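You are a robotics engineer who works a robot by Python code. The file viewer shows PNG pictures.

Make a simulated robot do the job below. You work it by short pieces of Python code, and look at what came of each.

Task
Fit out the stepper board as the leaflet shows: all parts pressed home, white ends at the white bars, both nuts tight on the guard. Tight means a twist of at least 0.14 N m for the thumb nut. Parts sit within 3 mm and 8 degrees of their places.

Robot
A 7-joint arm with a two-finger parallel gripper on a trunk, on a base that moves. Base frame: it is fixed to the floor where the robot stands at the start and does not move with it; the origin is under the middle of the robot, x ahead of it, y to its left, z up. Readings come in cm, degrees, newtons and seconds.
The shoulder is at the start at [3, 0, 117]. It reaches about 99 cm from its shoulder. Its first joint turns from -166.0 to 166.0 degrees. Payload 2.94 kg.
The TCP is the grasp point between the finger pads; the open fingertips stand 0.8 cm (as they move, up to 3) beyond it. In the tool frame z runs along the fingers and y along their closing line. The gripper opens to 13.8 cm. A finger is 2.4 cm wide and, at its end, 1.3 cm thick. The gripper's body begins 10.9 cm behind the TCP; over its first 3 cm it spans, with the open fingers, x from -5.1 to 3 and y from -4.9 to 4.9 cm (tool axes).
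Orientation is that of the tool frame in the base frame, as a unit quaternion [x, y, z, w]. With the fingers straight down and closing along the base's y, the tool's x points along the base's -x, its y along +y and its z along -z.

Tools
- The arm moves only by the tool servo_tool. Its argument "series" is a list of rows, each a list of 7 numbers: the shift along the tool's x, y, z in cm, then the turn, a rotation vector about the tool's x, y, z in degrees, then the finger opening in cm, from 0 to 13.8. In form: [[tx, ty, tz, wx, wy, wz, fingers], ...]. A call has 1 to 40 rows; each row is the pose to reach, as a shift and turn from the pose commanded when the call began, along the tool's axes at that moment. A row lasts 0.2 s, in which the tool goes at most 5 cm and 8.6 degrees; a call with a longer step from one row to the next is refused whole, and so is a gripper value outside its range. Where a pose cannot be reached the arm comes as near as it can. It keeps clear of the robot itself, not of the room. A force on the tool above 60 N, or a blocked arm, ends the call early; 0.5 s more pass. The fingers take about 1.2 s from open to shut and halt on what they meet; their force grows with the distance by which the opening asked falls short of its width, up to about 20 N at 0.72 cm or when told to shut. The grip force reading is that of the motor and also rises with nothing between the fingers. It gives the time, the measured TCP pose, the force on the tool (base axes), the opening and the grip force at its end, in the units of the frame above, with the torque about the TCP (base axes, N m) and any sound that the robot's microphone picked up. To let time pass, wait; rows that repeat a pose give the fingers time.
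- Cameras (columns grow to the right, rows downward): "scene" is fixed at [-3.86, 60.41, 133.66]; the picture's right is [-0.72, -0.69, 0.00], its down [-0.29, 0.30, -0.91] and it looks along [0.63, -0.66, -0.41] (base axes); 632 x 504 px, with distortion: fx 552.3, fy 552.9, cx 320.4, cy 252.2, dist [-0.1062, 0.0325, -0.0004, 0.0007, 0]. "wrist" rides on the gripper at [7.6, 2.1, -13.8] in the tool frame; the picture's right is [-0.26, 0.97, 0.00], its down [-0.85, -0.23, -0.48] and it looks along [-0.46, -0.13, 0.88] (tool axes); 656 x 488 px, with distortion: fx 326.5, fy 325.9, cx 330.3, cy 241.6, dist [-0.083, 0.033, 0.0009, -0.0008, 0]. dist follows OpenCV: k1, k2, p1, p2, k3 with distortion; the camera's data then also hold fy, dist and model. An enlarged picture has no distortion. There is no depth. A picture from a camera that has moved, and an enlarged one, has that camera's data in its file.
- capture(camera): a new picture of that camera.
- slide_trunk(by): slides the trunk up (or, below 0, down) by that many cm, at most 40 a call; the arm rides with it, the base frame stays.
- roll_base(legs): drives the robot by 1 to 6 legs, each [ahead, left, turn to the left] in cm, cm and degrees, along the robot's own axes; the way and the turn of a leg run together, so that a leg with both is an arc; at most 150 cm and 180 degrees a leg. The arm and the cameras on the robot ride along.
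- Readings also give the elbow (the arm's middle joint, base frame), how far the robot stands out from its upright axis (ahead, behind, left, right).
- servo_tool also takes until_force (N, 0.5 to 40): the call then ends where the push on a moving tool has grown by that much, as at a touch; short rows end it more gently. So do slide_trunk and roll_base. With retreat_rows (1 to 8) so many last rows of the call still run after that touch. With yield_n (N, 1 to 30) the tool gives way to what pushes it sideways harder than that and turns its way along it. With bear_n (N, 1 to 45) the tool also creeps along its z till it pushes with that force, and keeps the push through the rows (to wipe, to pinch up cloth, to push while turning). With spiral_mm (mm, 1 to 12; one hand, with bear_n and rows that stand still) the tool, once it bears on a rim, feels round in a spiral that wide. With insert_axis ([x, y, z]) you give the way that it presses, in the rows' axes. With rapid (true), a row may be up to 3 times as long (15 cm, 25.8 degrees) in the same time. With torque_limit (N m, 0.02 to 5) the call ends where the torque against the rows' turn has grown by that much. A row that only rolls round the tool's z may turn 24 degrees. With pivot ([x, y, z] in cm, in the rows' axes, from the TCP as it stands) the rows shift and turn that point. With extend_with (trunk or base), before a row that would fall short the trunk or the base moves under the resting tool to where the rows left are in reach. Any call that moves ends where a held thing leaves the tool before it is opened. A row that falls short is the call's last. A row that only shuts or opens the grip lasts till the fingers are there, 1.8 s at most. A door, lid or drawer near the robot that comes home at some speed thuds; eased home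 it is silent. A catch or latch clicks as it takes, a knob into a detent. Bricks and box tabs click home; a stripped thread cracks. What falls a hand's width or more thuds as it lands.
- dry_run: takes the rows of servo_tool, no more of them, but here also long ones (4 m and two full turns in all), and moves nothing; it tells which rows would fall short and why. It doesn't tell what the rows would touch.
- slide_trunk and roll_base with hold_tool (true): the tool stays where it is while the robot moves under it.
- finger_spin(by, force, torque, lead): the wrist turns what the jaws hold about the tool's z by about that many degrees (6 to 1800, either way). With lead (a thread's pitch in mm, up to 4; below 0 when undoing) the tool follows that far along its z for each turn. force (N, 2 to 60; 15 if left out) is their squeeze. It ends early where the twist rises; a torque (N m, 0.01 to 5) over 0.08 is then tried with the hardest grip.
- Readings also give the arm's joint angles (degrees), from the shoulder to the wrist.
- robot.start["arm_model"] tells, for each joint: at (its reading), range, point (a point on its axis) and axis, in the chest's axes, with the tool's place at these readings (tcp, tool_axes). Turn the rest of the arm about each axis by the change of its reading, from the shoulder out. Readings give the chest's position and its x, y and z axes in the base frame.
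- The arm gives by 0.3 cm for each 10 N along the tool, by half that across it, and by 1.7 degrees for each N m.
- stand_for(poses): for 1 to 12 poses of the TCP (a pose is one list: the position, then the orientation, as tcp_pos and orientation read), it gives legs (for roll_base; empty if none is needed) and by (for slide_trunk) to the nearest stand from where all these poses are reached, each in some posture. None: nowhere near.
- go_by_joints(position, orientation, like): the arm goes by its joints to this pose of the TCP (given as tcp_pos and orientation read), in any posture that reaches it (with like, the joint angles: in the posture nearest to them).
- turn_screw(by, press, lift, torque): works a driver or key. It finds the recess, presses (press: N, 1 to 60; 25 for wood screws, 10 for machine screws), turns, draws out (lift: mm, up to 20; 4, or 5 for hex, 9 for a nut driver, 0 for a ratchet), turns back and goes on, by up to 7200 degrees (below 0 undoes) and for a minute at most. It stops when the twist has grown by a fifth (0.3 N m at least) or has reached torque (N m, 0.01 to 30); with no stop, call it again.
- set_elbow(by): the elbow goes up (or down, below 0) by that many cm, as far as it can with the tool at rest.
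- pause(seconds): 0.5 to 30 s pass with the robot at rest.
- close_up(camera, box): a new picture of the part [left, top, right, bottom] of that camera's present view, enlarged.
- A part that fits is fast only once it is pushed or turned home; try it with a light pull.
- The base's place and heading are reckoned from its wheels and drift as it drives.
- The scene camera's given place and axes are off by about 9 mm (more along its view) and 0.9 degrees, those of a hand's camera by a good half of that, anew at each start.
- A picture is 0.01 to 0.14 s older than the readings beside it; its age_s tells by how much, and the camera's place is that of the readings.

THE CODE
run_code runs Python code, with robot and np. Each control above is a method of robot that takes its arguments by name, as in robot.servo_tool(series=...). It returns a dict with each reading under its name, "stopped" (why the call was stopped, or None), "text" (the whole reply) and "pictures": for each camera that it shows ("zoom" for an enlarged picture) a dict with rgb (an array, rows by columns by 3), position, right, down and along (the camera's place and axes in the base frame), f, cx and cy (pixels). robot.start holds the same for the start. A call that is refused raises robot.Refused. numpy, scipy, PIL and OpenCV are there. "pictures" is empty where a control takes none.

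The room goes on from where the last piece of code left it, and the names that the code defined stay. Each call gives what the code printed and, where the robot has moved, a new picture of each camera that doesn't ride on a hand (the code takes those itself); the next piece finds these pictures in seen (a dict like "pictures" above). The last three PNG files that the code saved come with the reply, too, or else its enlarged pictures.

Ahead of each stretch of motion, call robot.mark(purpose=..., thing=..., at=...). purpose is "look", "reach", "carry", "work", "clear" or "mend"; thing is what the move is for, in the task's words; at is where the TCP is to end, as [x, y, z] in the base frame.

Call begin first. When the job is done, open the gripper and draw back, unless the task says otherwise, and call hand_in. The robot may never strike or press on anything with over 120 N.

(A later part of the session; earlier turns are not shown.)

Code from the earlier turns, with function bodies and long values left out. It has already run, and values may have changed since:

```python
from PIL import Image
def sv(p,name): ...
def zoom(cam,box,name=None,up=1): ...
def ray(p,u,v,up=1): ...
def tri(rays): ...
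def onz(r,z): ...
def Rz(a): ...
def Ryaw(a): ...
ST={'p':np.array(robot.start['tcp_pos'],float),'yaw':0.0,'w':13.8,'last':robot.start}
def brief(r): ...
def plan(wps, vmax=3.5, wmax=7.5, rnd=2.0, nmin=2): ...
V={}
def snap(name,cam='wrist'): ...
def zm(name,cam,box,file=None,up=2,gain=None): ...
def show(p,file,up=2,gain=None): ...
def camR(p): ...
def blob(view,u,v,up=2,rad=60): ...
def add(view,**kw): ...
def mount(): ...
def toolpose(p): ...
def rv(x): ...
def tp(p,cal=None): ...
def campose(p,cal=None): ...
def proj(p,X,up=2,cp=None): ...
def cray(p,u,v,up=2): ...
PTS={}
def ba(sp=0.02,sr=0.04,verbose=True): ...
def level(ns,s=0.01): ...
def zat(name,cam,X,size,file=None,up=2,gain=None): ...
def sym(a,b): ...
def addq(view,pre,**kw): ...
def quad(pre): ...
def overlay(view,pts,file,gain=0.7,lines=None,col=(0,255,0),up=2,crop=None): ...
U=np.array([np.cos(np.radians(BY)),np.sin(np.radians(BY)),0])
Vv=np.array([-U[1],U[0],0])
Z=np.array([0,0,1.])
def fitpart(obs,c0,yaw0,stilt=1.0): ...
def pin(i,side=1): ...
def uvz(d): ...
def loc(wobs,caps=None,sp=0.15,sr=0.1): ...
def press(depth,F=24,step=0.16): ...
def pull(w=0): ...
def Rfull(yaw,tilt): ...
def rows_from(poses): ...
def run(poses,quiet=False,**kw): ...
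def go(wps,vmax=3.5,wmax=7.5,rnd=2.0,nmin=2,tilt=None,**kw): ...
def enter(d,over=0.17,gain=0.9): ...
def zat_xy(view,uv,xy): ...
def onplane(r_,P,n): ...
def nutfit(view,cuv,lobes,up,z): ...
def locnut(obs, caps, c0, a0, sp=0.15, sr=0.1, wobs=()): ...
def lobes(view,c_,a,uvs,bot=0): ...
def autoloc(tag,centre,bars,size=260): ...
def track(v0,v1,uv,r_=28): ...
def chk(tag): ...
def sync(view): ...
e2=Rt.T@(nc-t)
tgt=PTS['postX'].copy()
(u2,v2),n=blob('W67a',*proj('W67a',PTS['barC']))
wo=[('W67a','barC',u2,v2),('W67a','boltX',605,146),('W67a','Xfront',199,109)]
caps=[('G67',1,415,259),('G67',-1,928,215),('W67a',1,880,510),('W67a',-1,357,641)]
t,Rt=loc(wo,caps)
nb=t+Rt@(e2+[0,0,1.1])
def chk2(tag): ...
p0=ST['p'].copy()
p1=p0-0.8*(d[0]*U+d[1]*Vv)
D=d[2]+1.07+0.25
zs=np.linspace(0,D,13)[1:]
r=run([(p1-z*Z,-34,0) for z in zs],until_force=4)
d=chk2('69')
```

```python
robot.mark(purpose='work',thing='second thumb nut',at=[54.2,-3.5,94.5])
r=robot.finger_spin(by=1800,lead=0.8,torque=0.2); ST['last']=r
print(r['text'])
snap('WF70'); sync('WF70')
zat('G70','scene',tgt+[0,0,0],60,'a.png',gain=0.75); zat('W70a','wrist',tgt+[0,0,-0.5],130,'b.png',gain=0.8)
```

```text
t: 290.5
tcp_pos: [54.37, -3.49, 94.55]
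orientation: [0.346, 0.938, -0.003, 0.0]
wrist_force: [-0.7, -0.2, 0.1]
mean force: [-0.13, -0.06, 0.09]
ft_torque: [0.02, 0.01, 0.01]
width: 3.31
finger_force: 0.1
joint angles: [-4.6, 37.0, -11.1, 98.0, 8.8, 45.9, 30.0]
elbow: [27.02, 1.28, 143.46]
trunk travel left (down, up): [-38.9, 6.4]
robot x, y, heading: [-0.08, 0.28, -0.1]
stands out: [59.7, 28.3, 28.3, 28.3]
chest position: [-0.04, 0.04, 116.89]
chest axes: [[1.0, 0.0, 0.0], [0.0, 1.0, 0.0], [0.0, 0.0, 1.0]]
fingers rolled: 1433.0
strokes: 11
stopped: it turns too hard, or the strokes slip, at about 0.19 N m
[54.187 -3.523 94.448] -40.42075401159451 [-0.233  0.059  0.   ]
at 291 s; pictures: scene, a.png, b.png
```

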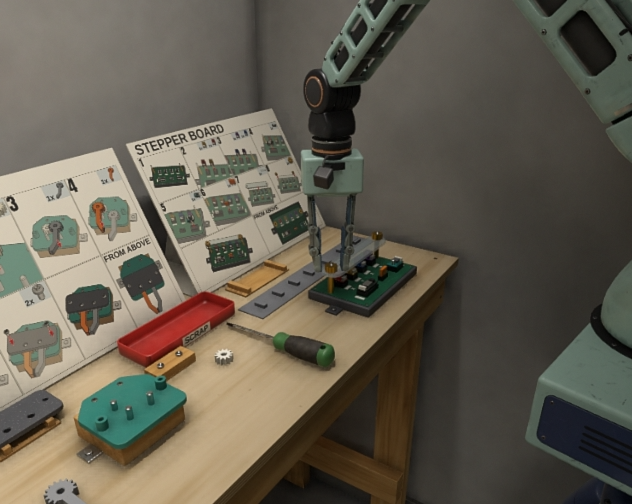

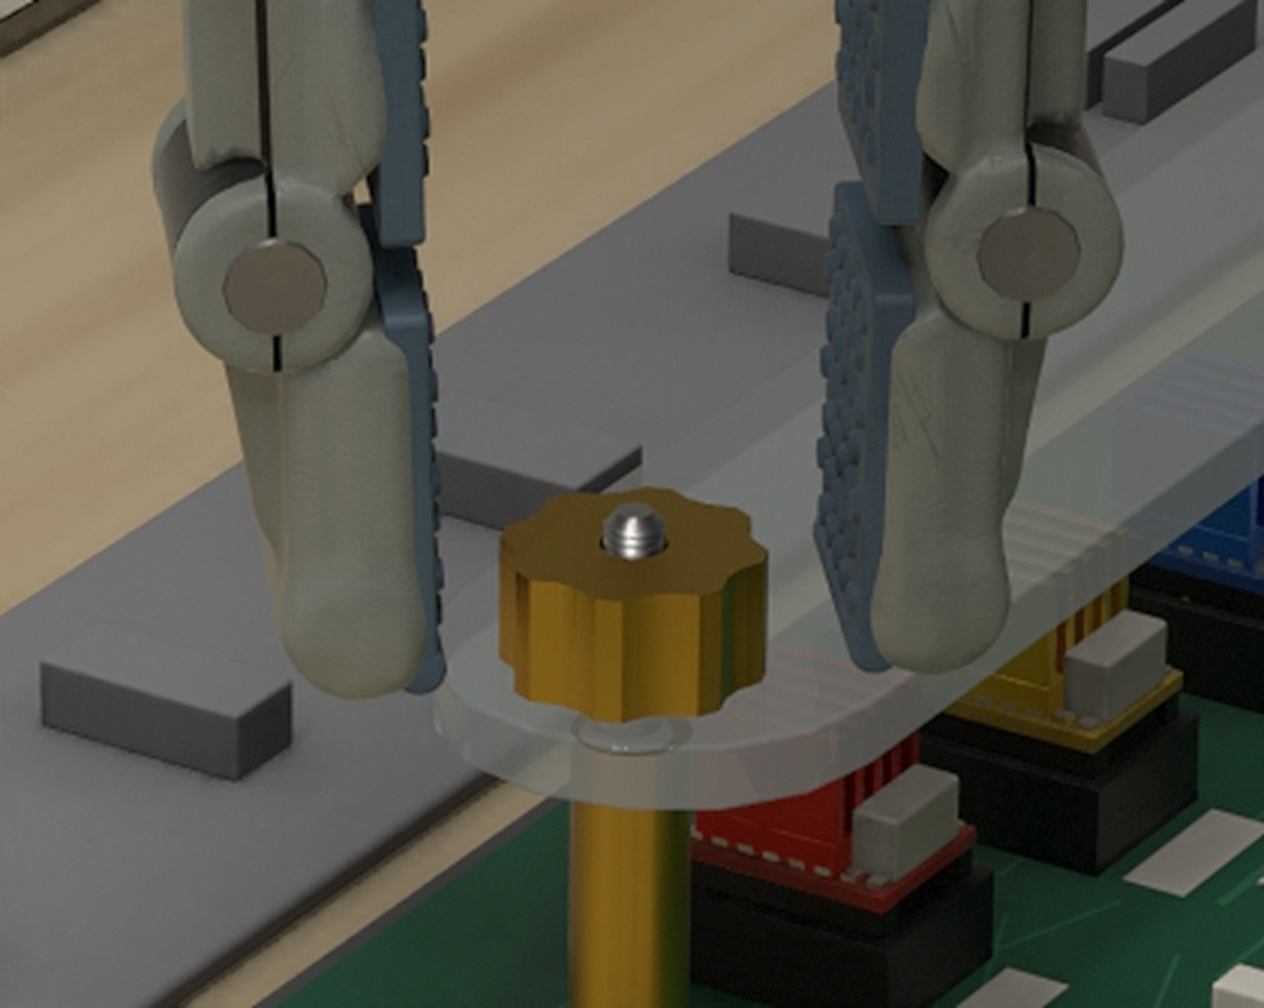

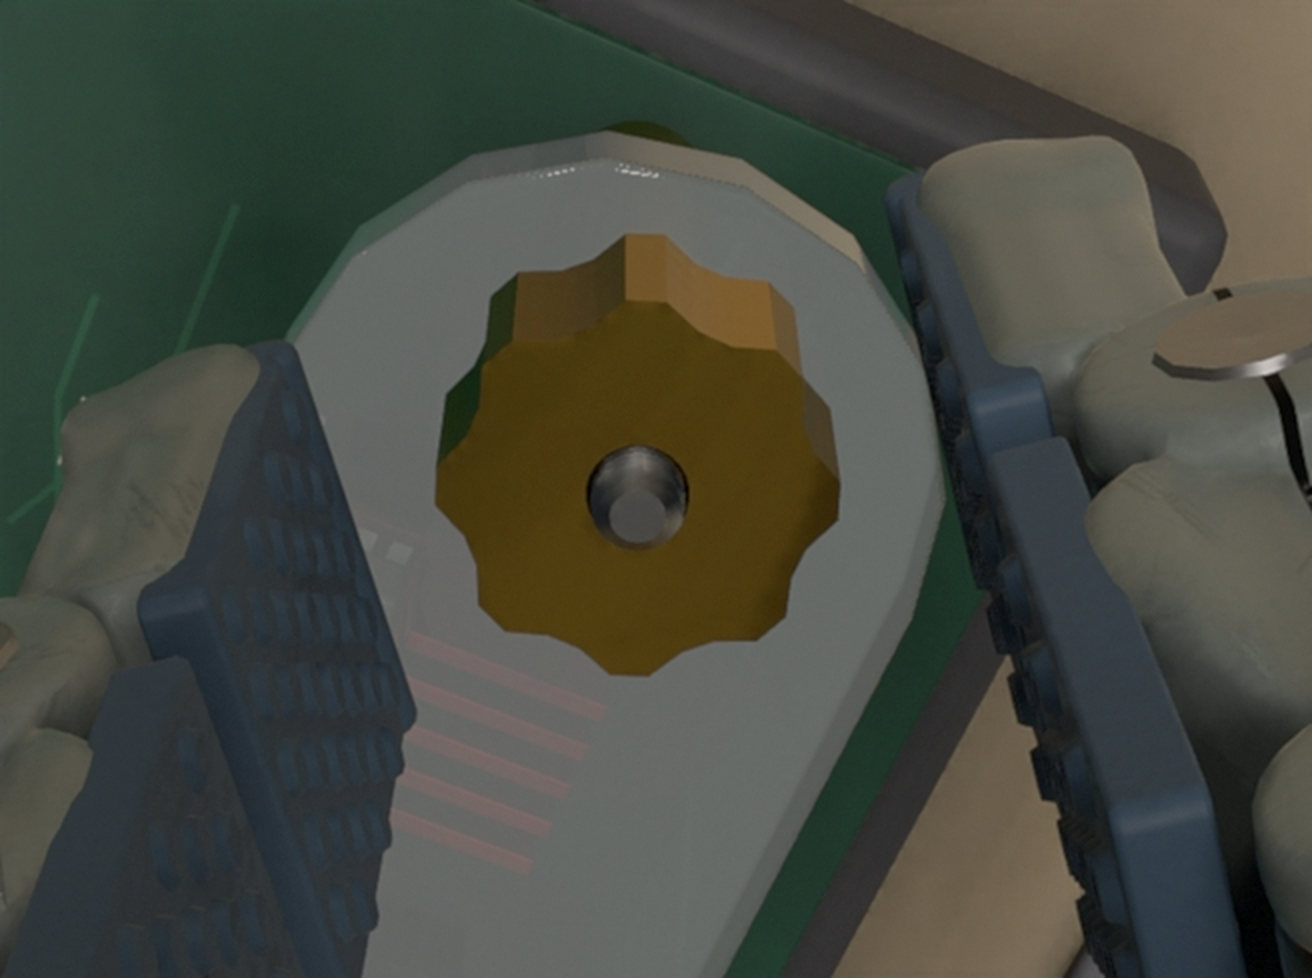

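```python
ks=list(V.keys()); i=ks.index('W56a') if 'W56a' in ks else -40
for k in ks[i-6:]:
    p=V[k]; q=p['q']; 
    from scipy.spatial.transform import Rotation as RR
    R_=RR.from_quat(q).as_matrix()
    print(k,p['cam'],round(p['f']),np.round(p['tcp'],2),round(np.degrees(np.arctan2(-R_[1,0],-R_[0,0])),1))
zat('G70A','scene',PTS['postA']+[0,0,-0.8],40,'a.png',gain=0.75); zat('G70X','scene',tgt+[0,0,-0.8],46,'b.png',gain=0.75)
```

```text
W54a wrist 1173 [40.25 28.4  88.17] -14.4
WF55 wrist 326 [40.24 28.42 88.15] -14.4
G55 scene 3707 [40.24 28.42 88.15] -14.4
W55a wrist 1173 [40.24 28.42 88.15] -14.4
WF56 wrist 326 [ 57.28 -20.6   96.01] 11.1
G56 scene 6211 [ 57.28 -20.6   96.01] 11.1
W56a wrist 798 [ 57.28 -20.6   96.01] 11.1
WF57 wrist 326 [ 57.84 -20.21  95.95] 11.1
W57a wrist 799 [ 57.84 -20.21  95.95] 11.1
G57 scene 6211 [ 57.84 -20.21  95.95] 11.1
WF58 wrist 326 [ 57.62 -20.19  95.97] 11.1
W58a wrist 798 [ 57.62 -20.19  95.97] 11.1
G58 scene 6211 [ 57.62 -20.19  95.97] 11.1
WF59 wrist 326 [ 57.72 -20.3   95.57] 11.1
W59a wrist 800 [ 57.72 -20.3   95.57] 11.1
G59 scene 6211 [ 57.72 -20.3   95.57] 11.1
W59b wrist 2110 [ 57.72 -20.3   95.57] 11.1
WF60 wrist 326 [ 57.52 -20.3   95.28] 11.1
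W60a wrist 799 [ 57.52 -20.3   95.28] 11.1
G60 scene 6211 [ 57.52 -20.3   95.28] 11.1
WF61 wrist 326 [ 57.61 -20.29  94.62] 11.1
W61a wrist 800 [ 57.61 -20.29  94.62] 11.1
G61 scene 6211 [ 57.61 -20.29  94.62] 11.1
WF62 wrist 326 [ 57.59 -20.32  94.57] -169.1
G62 scene 6211 [ 57.59 -20.32  94.57] -169.1
W62b wrist 1627 [ 57.59 -20.32  94.57] -169.1
WF63 wrist 326 [ 57.49 -20.52  94.33] -136.2
G63 scene 6211 [ 57.49 -20.52  94.33] -136.2
W63b wrist 1629 [ 57.49 -20.52  94.33] -136.2
WF64 wrist 326 [61.17 35.19 90.1 ] -34.1
G64 scene 3895 [61.17 35.19 90.1 ] -34.1
W64a wrist 1170 [61.17 35.19 90.1 ] -34.1
G64c scene 8231 [61.17 35.19 90.1 ] -34.1
WF65 wrist 326 [61.   35.25 88.19] -34.0
W65a wrist 1930 [61.   35.25 88.19] -34.0
G65 scene 2970 [61.   35.25 88.19] -34.0
W65b wrist 1112 [61.   35.25 88.19] -34.0
WF66 wrist 326 [61.03 35.08 88.4 ] -34.1
W66a wrist 1112 [61.03 35.08 88.4 ] -34.1
G66 scene 3631 [61.03 35.08 88.4 ] -34.1
WF67 wrist 326 [54.1  -3.37 96.71] -34.1
W67a wrist 801 [54.1  -3.37 96.71] -34.1
G67 scene 4979 [54.1  -3.37 96.71] -34.1
W67b wrist 2103 [54.1  -3.37 96.71] -34.1
WF68 wrist 326 [54.25 -3.58 96.09] -34.1
W68a wrist 801 [54.25 -3.58 96.09] -34.1
G68 scene 4979 [54.25 -3.58 96.09] -34.1
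WF69 wrist 326 [54.16 -3.54 94.83] -34.1
W69a wrist 802 [54.16 -3.54 94.83] -34.1
G69 scene 4979 [54.16 -3.54 94.83] -34.1
WF70 wrist 326 [54.37 -3.49 94.55] -40.5
G70 scene 5806 [54.37 -3.49 94.55] -40.5
W70a wrist 1629 [54.37 -3.49 94.55] -40.5
at 291 s; pictures: a.png, b.png
```

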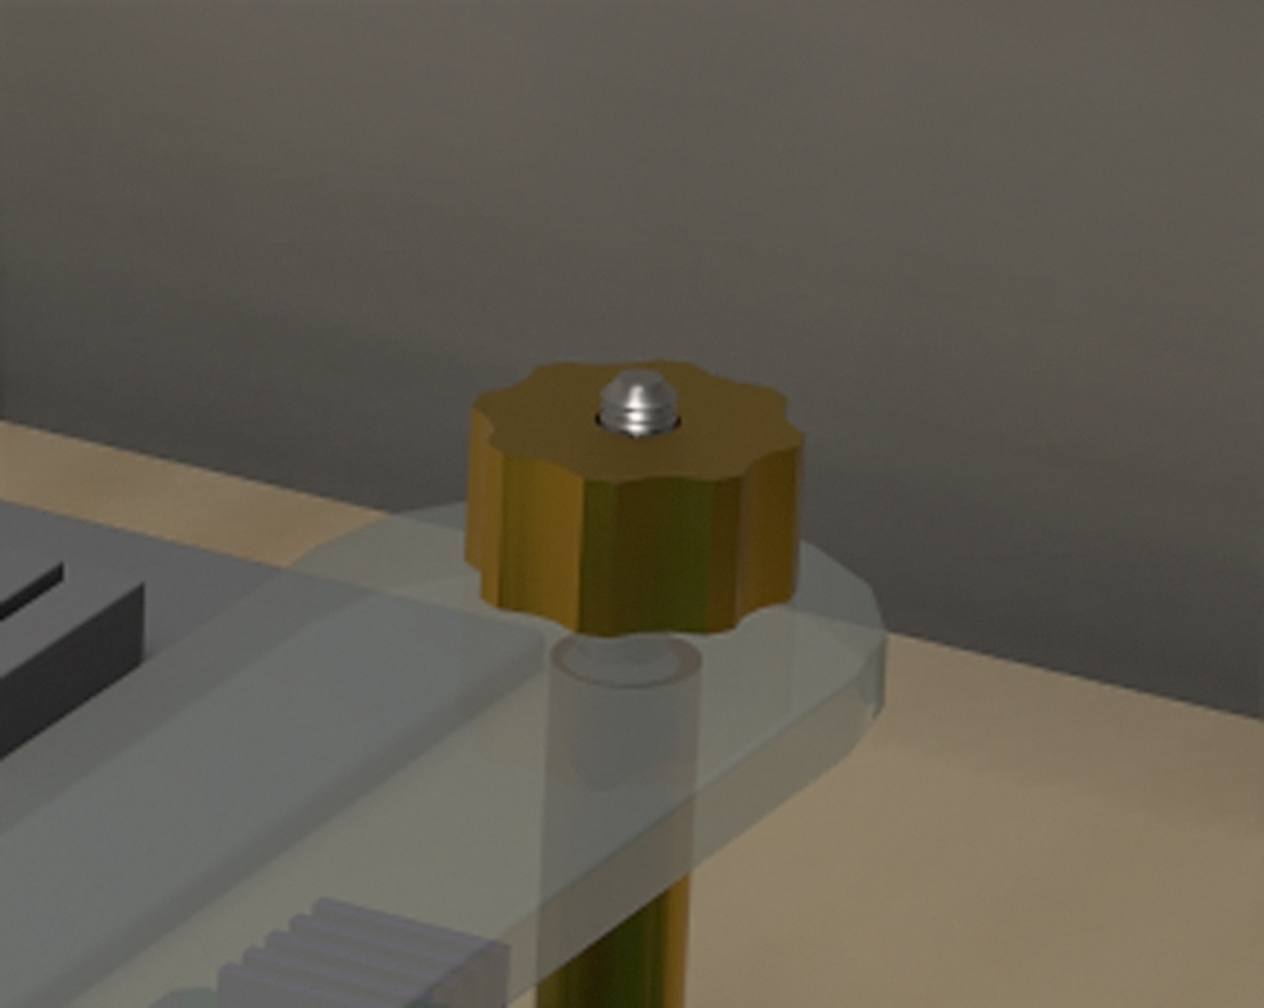

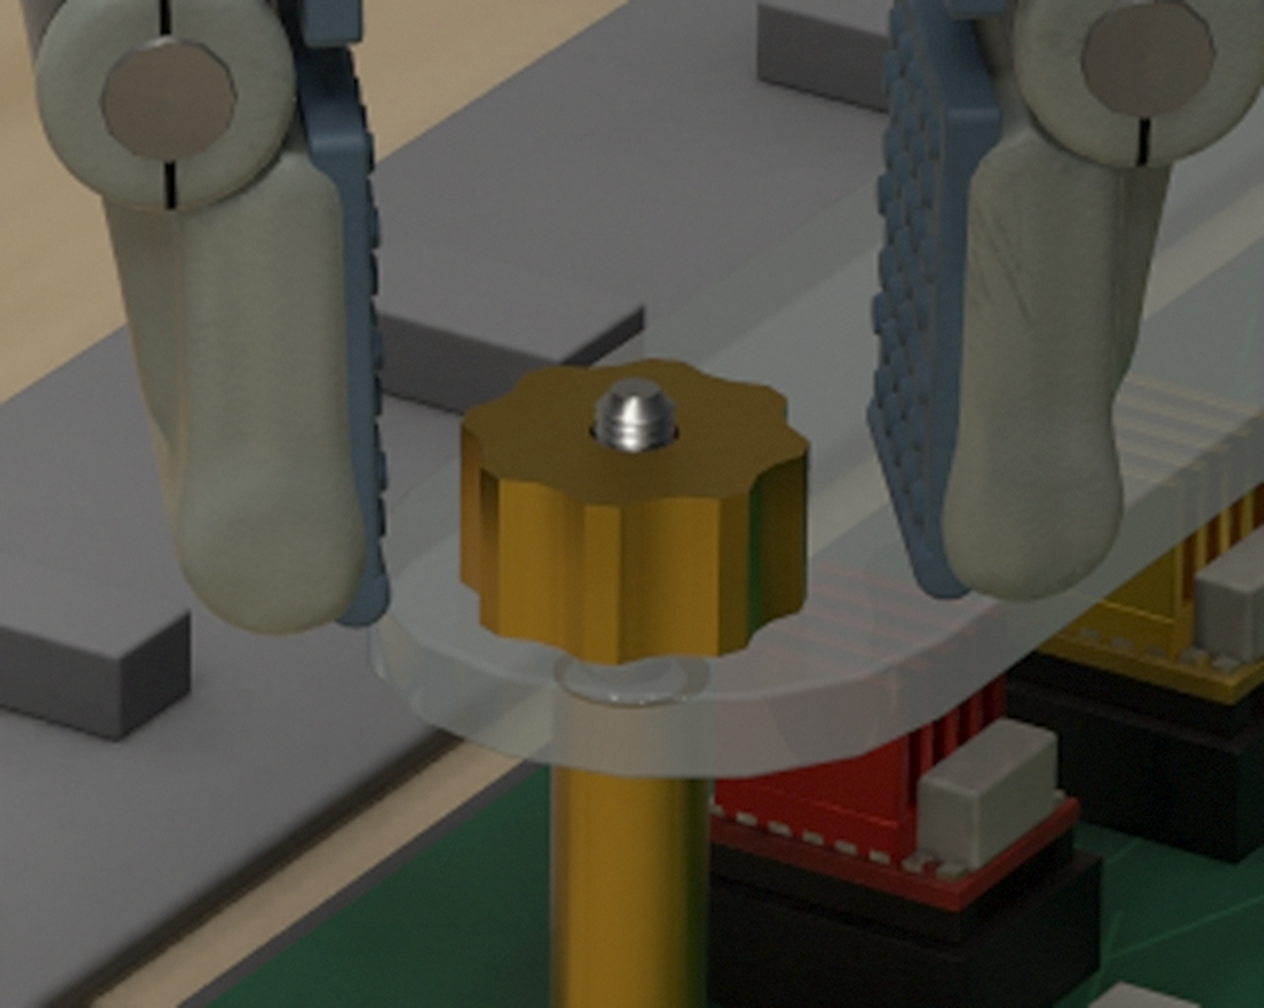

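```python
import cv2
def topview(view,c,R=1.5,n=400):
    xs=np.linspace(-R,R,n); 
    pts=[c+np.array([a,b,0]) for a,b in [(-R,R),(R,R),(R,-R),(-R,-R)]]
    src=np.array([proj(view,X)/2 for X in pts],np.float32); dst=np.array([[0,0],[n,0],[n,n],[0,n]],np.float32)
    Hm=cv2.getPerspectiveTransform(src,dst); im=cv2.warpPerspective(V[view]['rgb'],Hm,(n,n),flags=cv2.INTER_CUBIC)
    return (255*(im/255.)**0.7).astype(np.uint8)
pA=PTS['postA']; pX=PTS['postX']
ims=[topview('W61a',np.r_[pA[:2],92.35]),topview('W62b',np.r_[pA[:2],92.27]),topview('W63b',np.r_[pA[:2],92.05])]
ims2=[topview('W67b',np.r_[54.06,-3.37,94.2]),topview('W69a',np.r_[pX[:2],92.38]),topview('W70a',np.r_[pX[:2],92.06])]
Image.fromarray(np.vstack([np.hstack(ims),np.hstack(ims2)])).save('a.png')
```

```text
at 291 s; pictures: a.png
```

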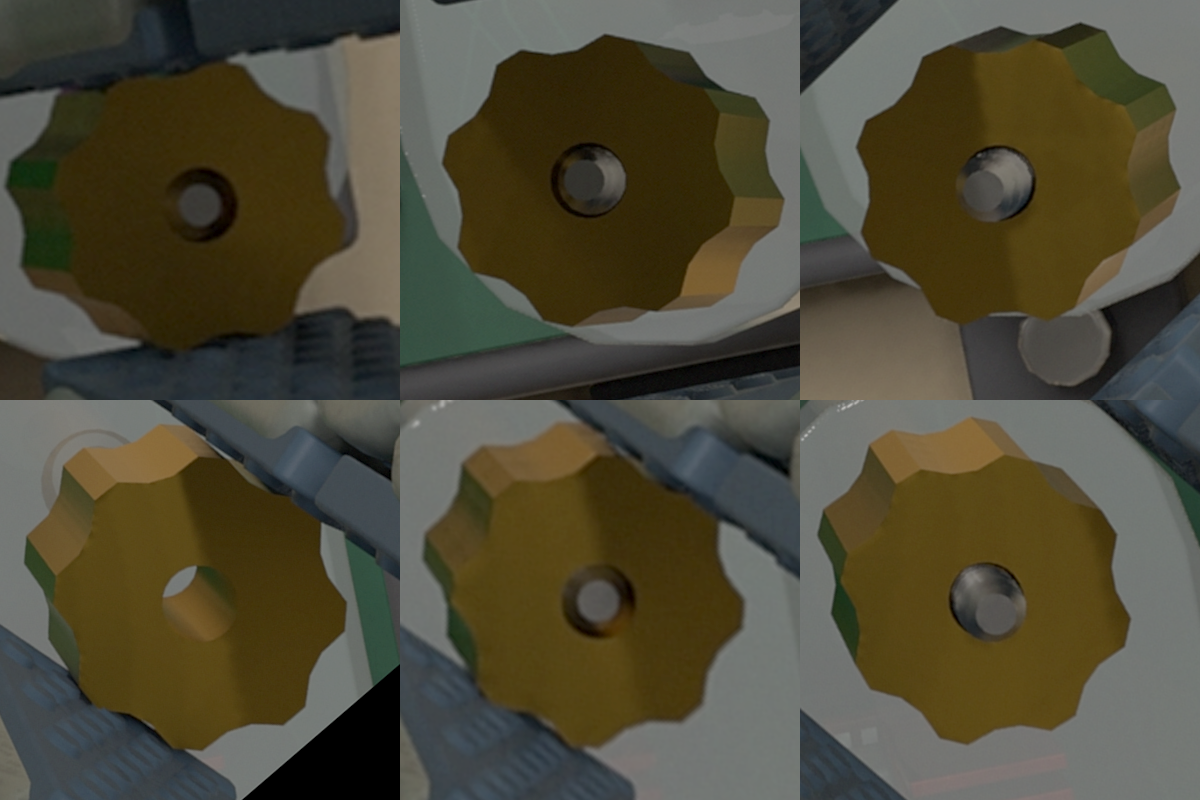

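```python
p0=ST['p'].copy(); y=ST['yaw']
pe=np.array([p0[0]-5,p0[1]-1,108.0])
robot.mark(purpose='clear',thing='second thumb nut',at=[float(x) for x in pe])
go([(p0+6*Z,y,ST['w']),(pe,y,6.0)],vmax=2.5,rnd=2.5)
snap('WF71'); show(V['WF71'],'c.png')
cb=np.array([53.5,-12.3,88.0])
zat('G71','scene',cb,130,'a.png',gain=0.8); zat('W71a','wrist',cb,260,'b.png',gain=0.8)
```

```text
t 292.5 tcp [49.3, -4.52, 108.08] yaw -40.49 zax [ 0.004 -0.006 -1.   ] F [0.0, -0.7, -0.3] T [0.0, -0.01, -0.04] w 6.01 ff 0.1 stop None
   cmd [ 49.187  -4.523 108.   ] -40.42 j [-5.8, 18.8, -13.6, 102.0, 4.7, 59.5, 31.1] chest [-0.05, 0.04, 116.89] {"joints allow a turn about the tool's z of": [190.0, -260.0]}
at 293 s; pictures: scene, c.png, a.png, b.png
```

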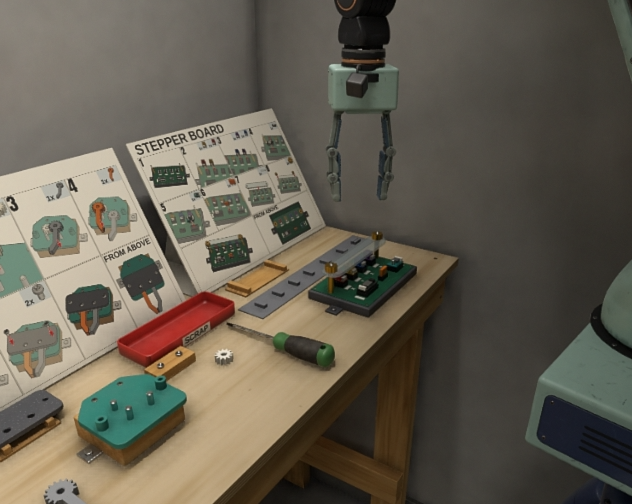

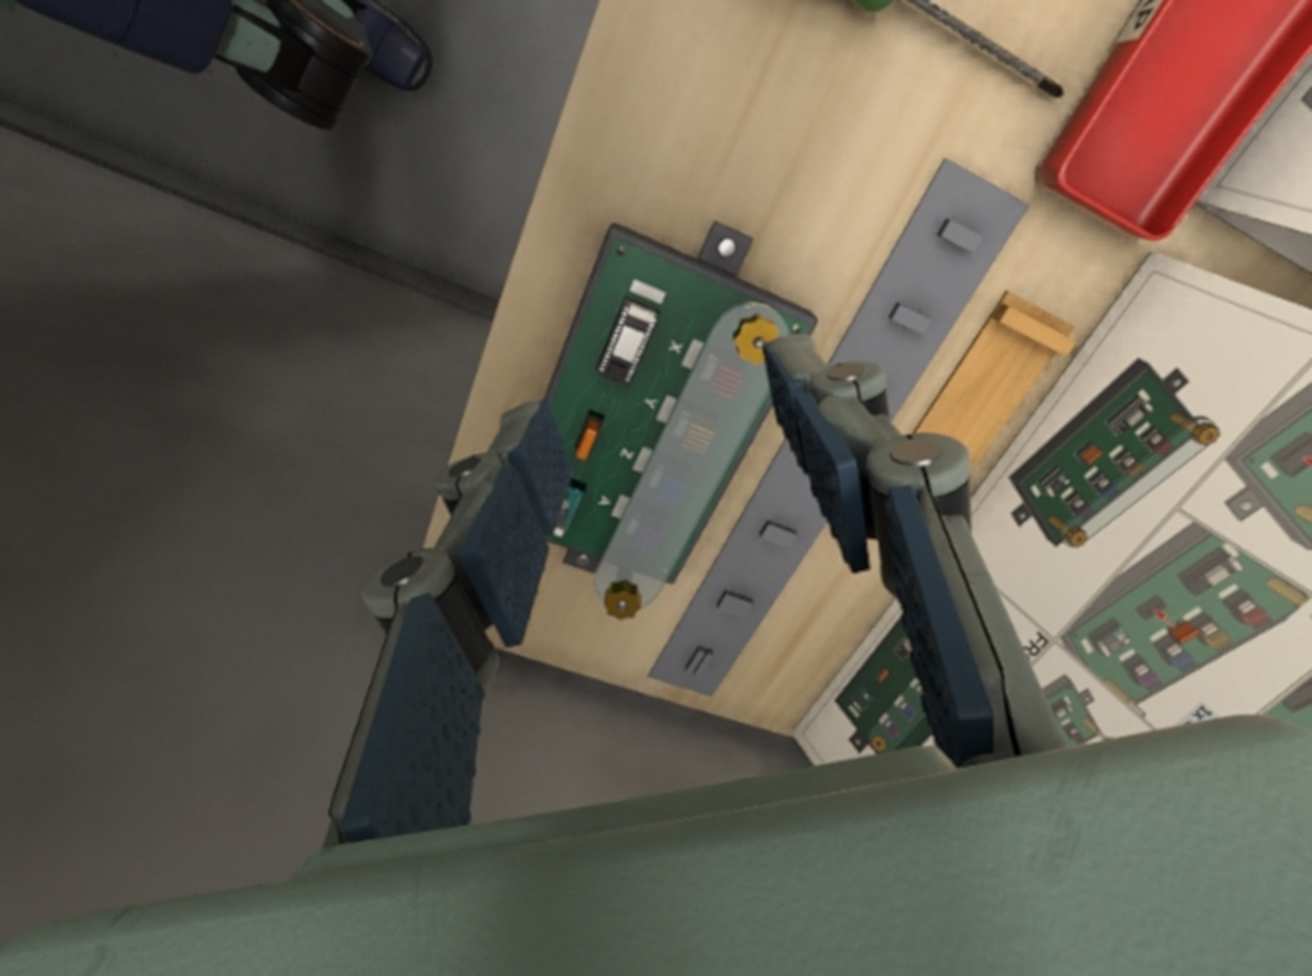

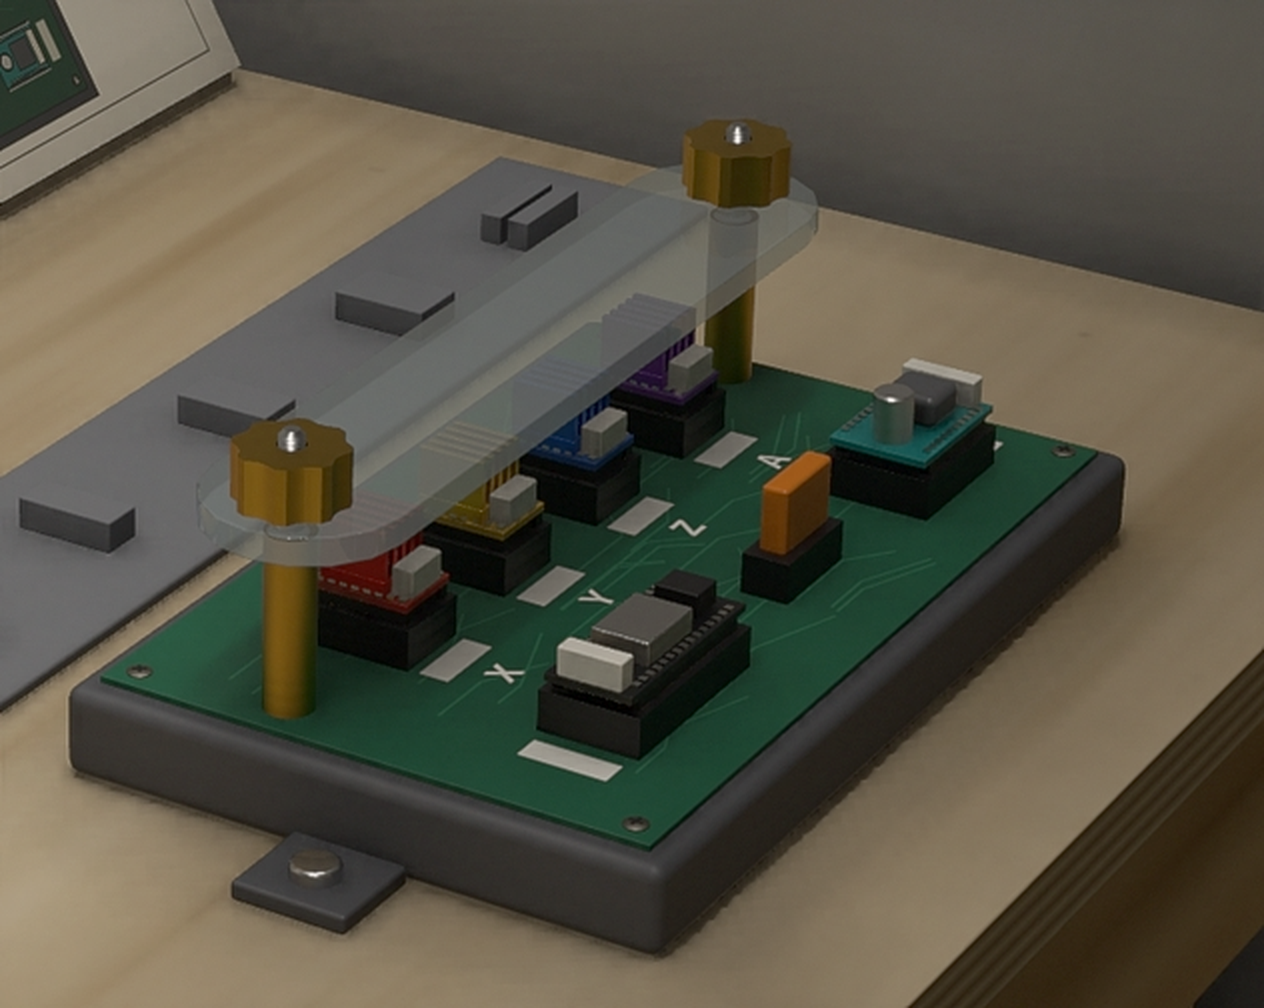

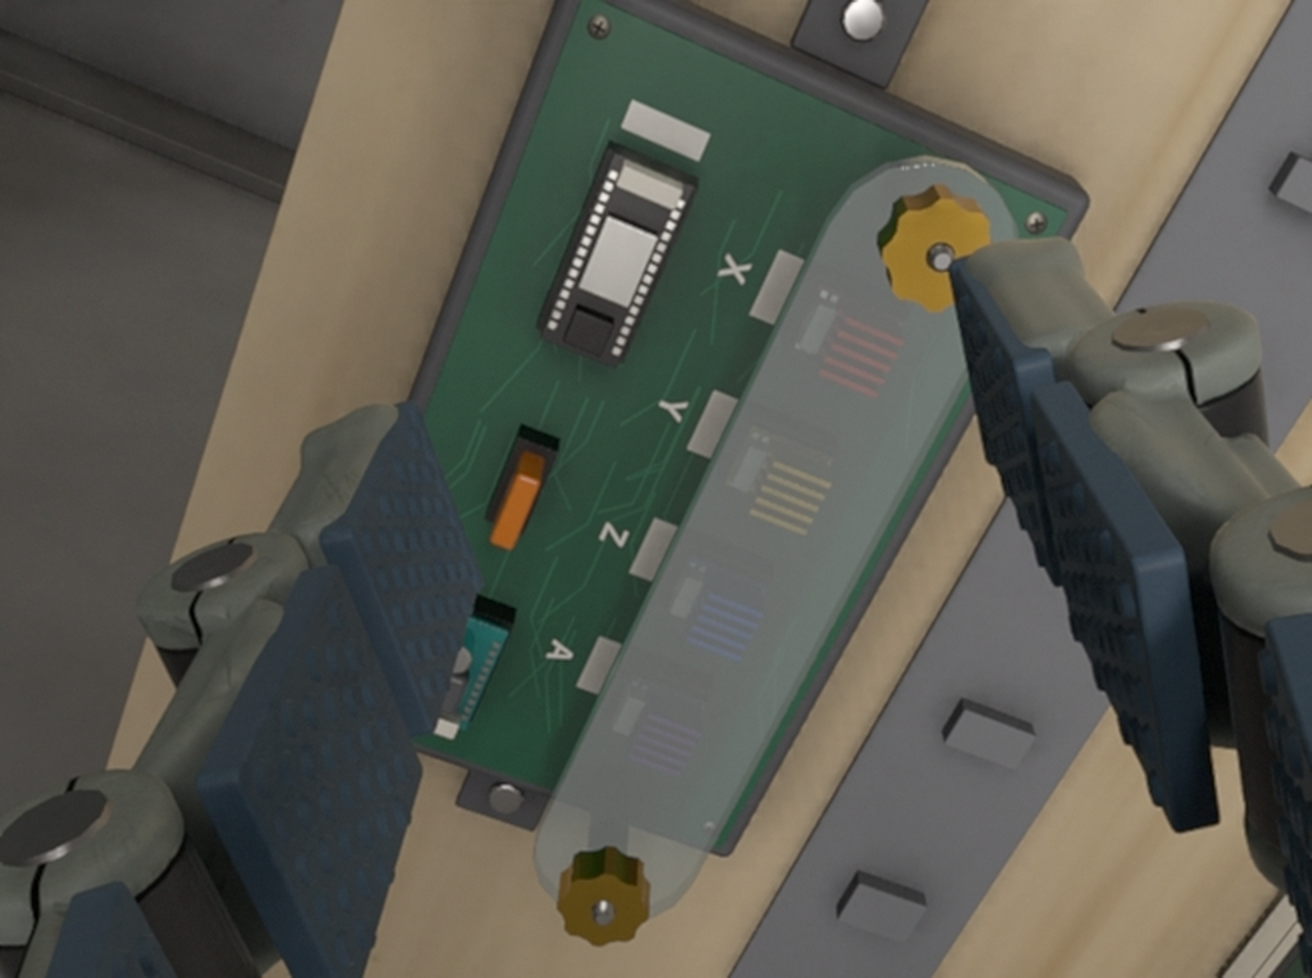

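```python
zat('G72a','scene',np.array([55.0,-12.0,87.8]),62,'a.png',gain=0.55)
zat('G72b','scene',np.array([50.3,-13.0,87.8]),70,'b.png',gain=0.55)
zm('G72c','scene',[120,105,345,284],'c.png',2,None);
```

```text
at 293 s; pictures: a.png, b.png, c.png
```

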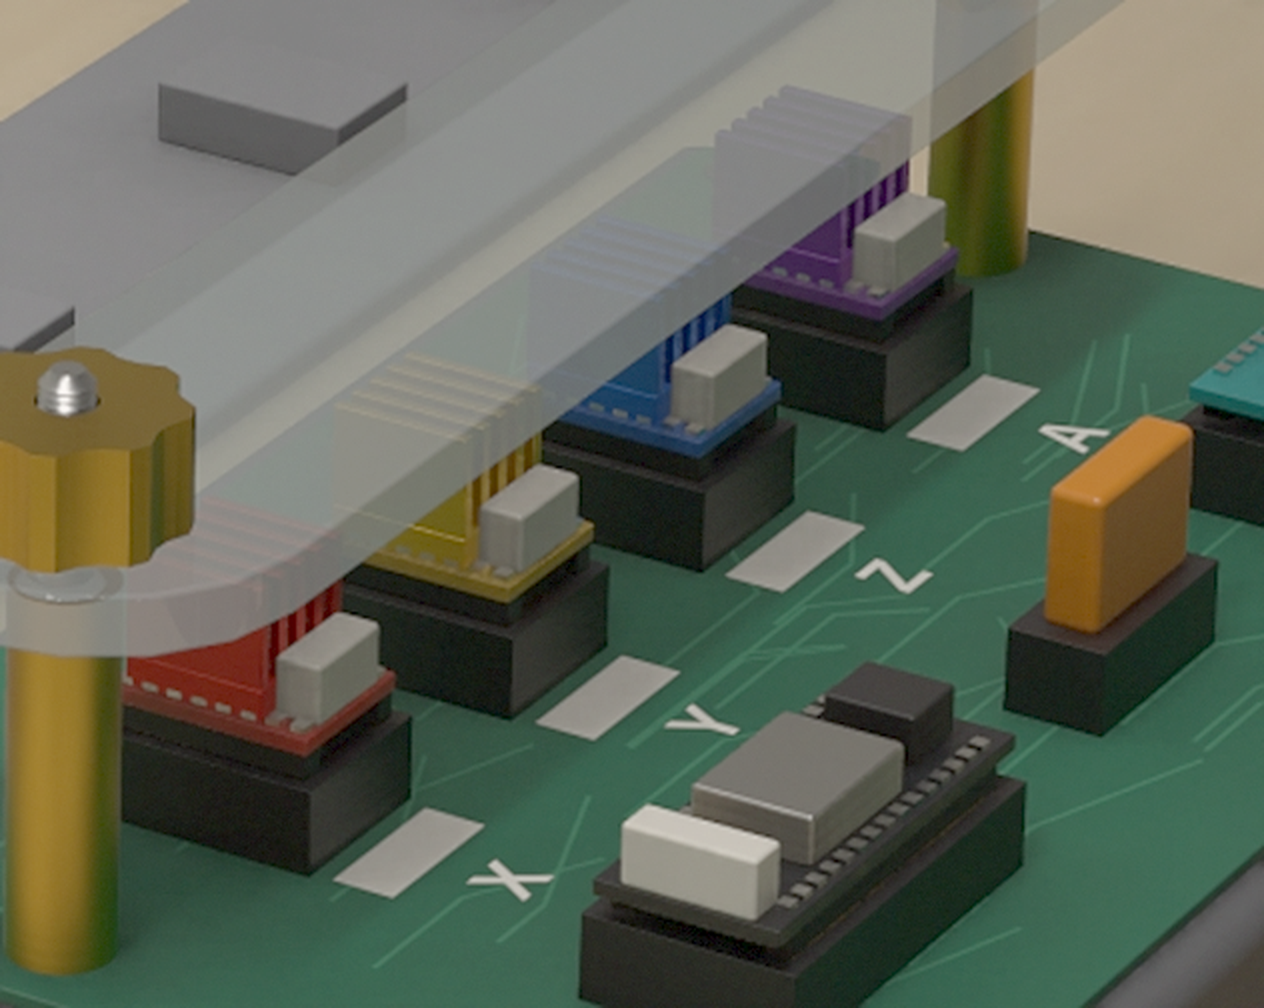

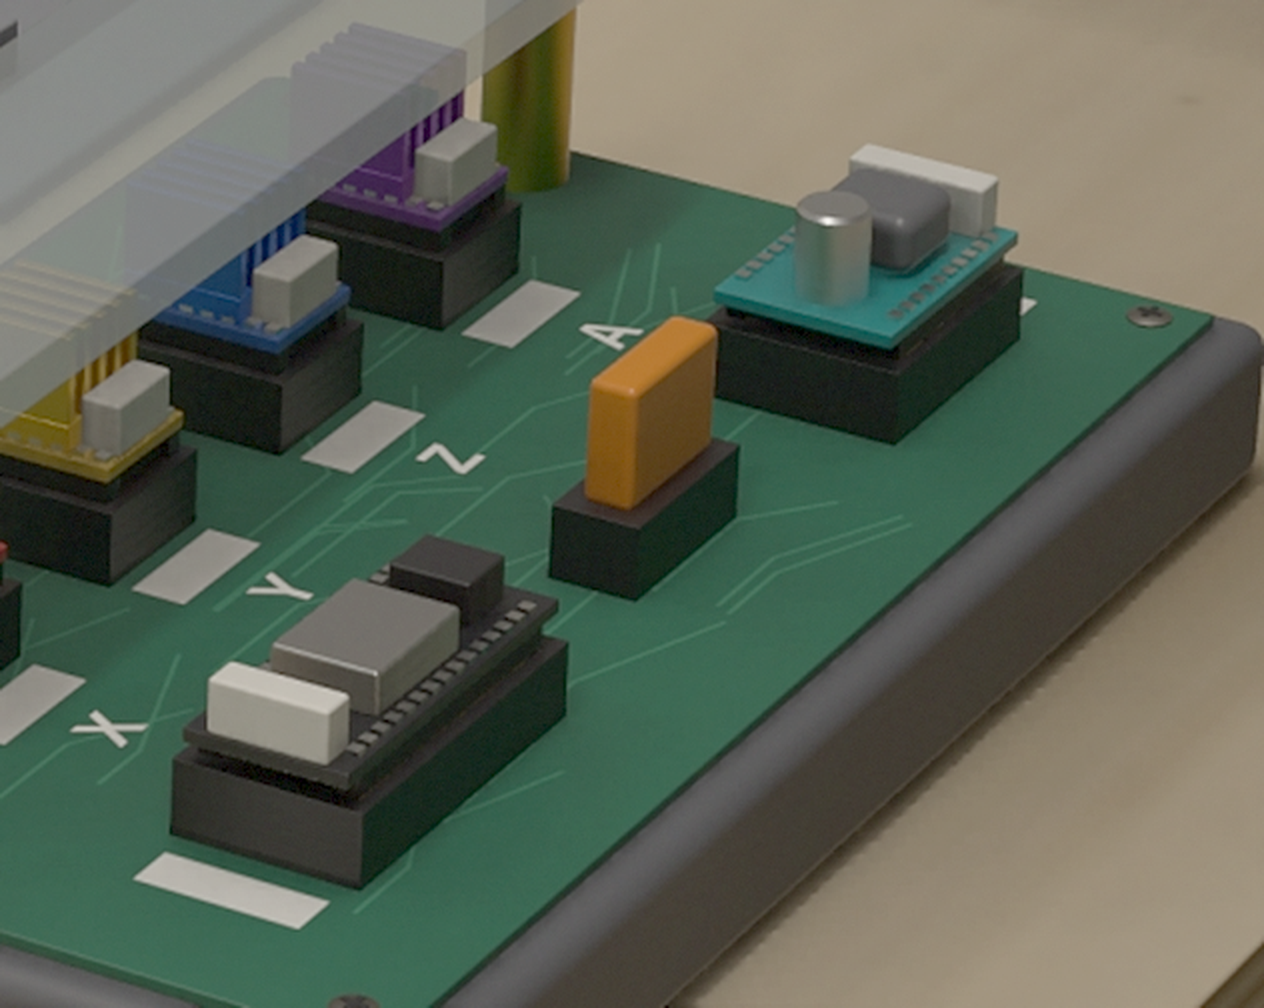

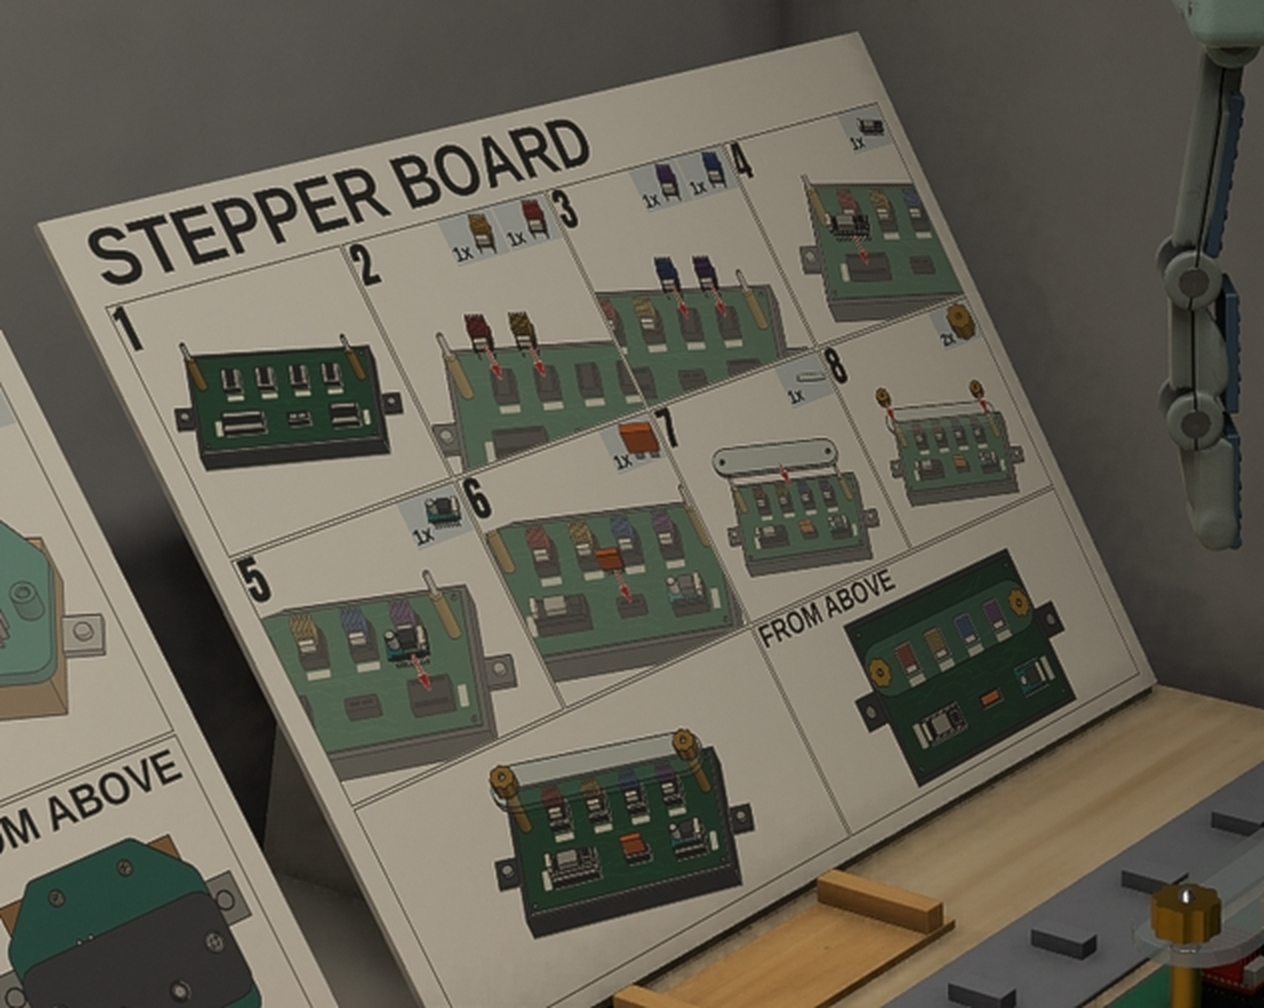

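```python
now=robot.capture(camera='scene')['pictures']['scene']['rgb']
st=robot.start['pictures']['scene']['rgb']
Image.fromarray(np.hstack([st,now])).resize((1896,756),Image.LANCZOS).save('d.png')
```

```text
at 293 s; pictures: d.png
```

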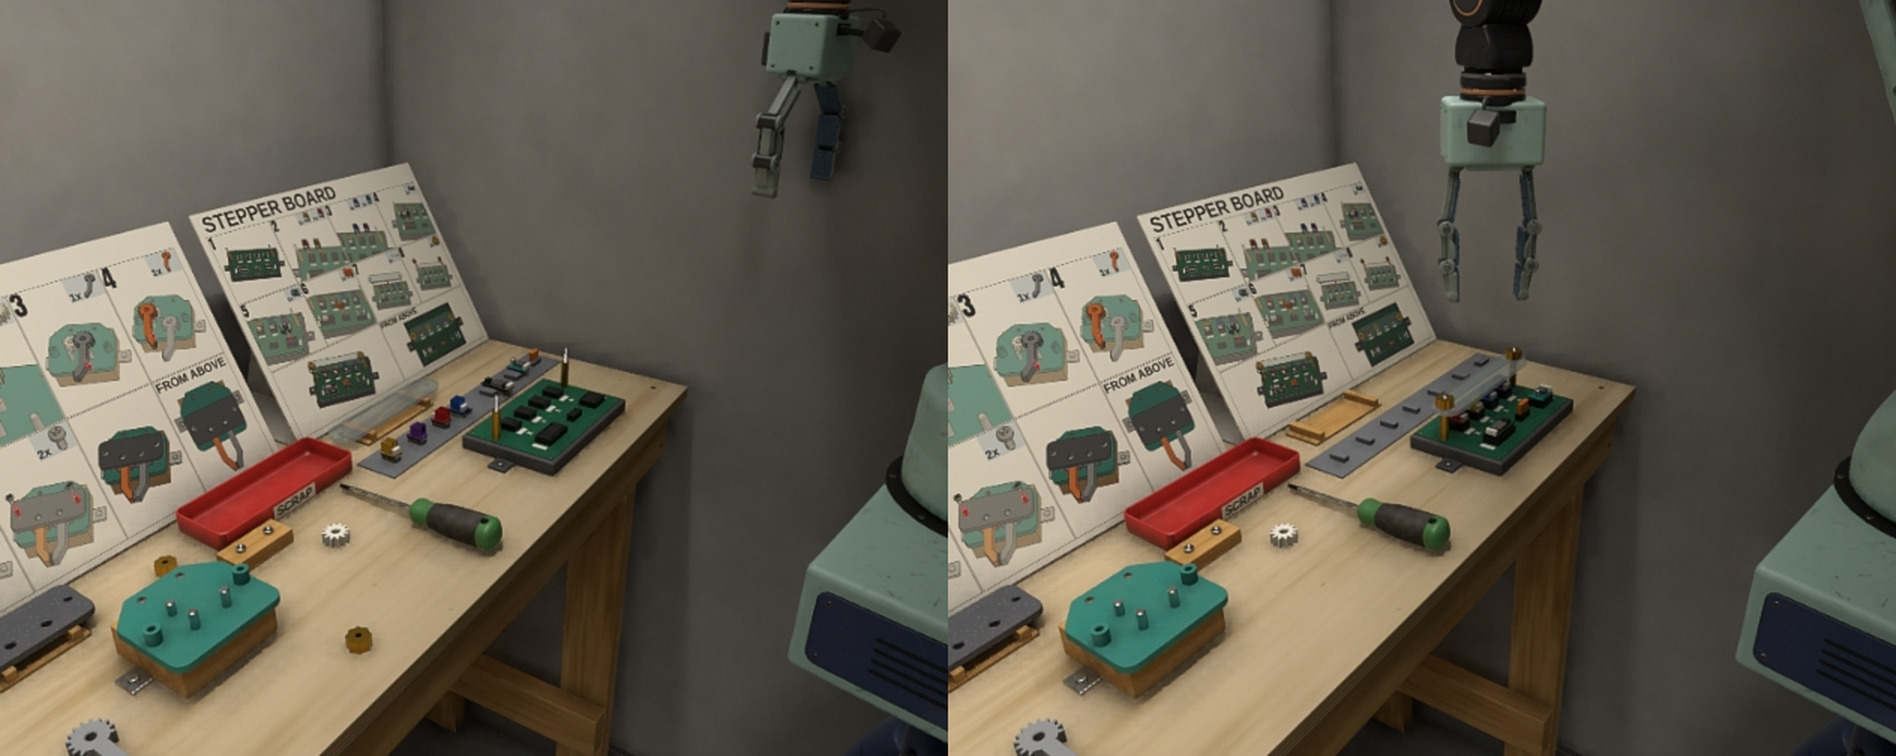

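Request:
hand_in()

```text
Handed in.
```

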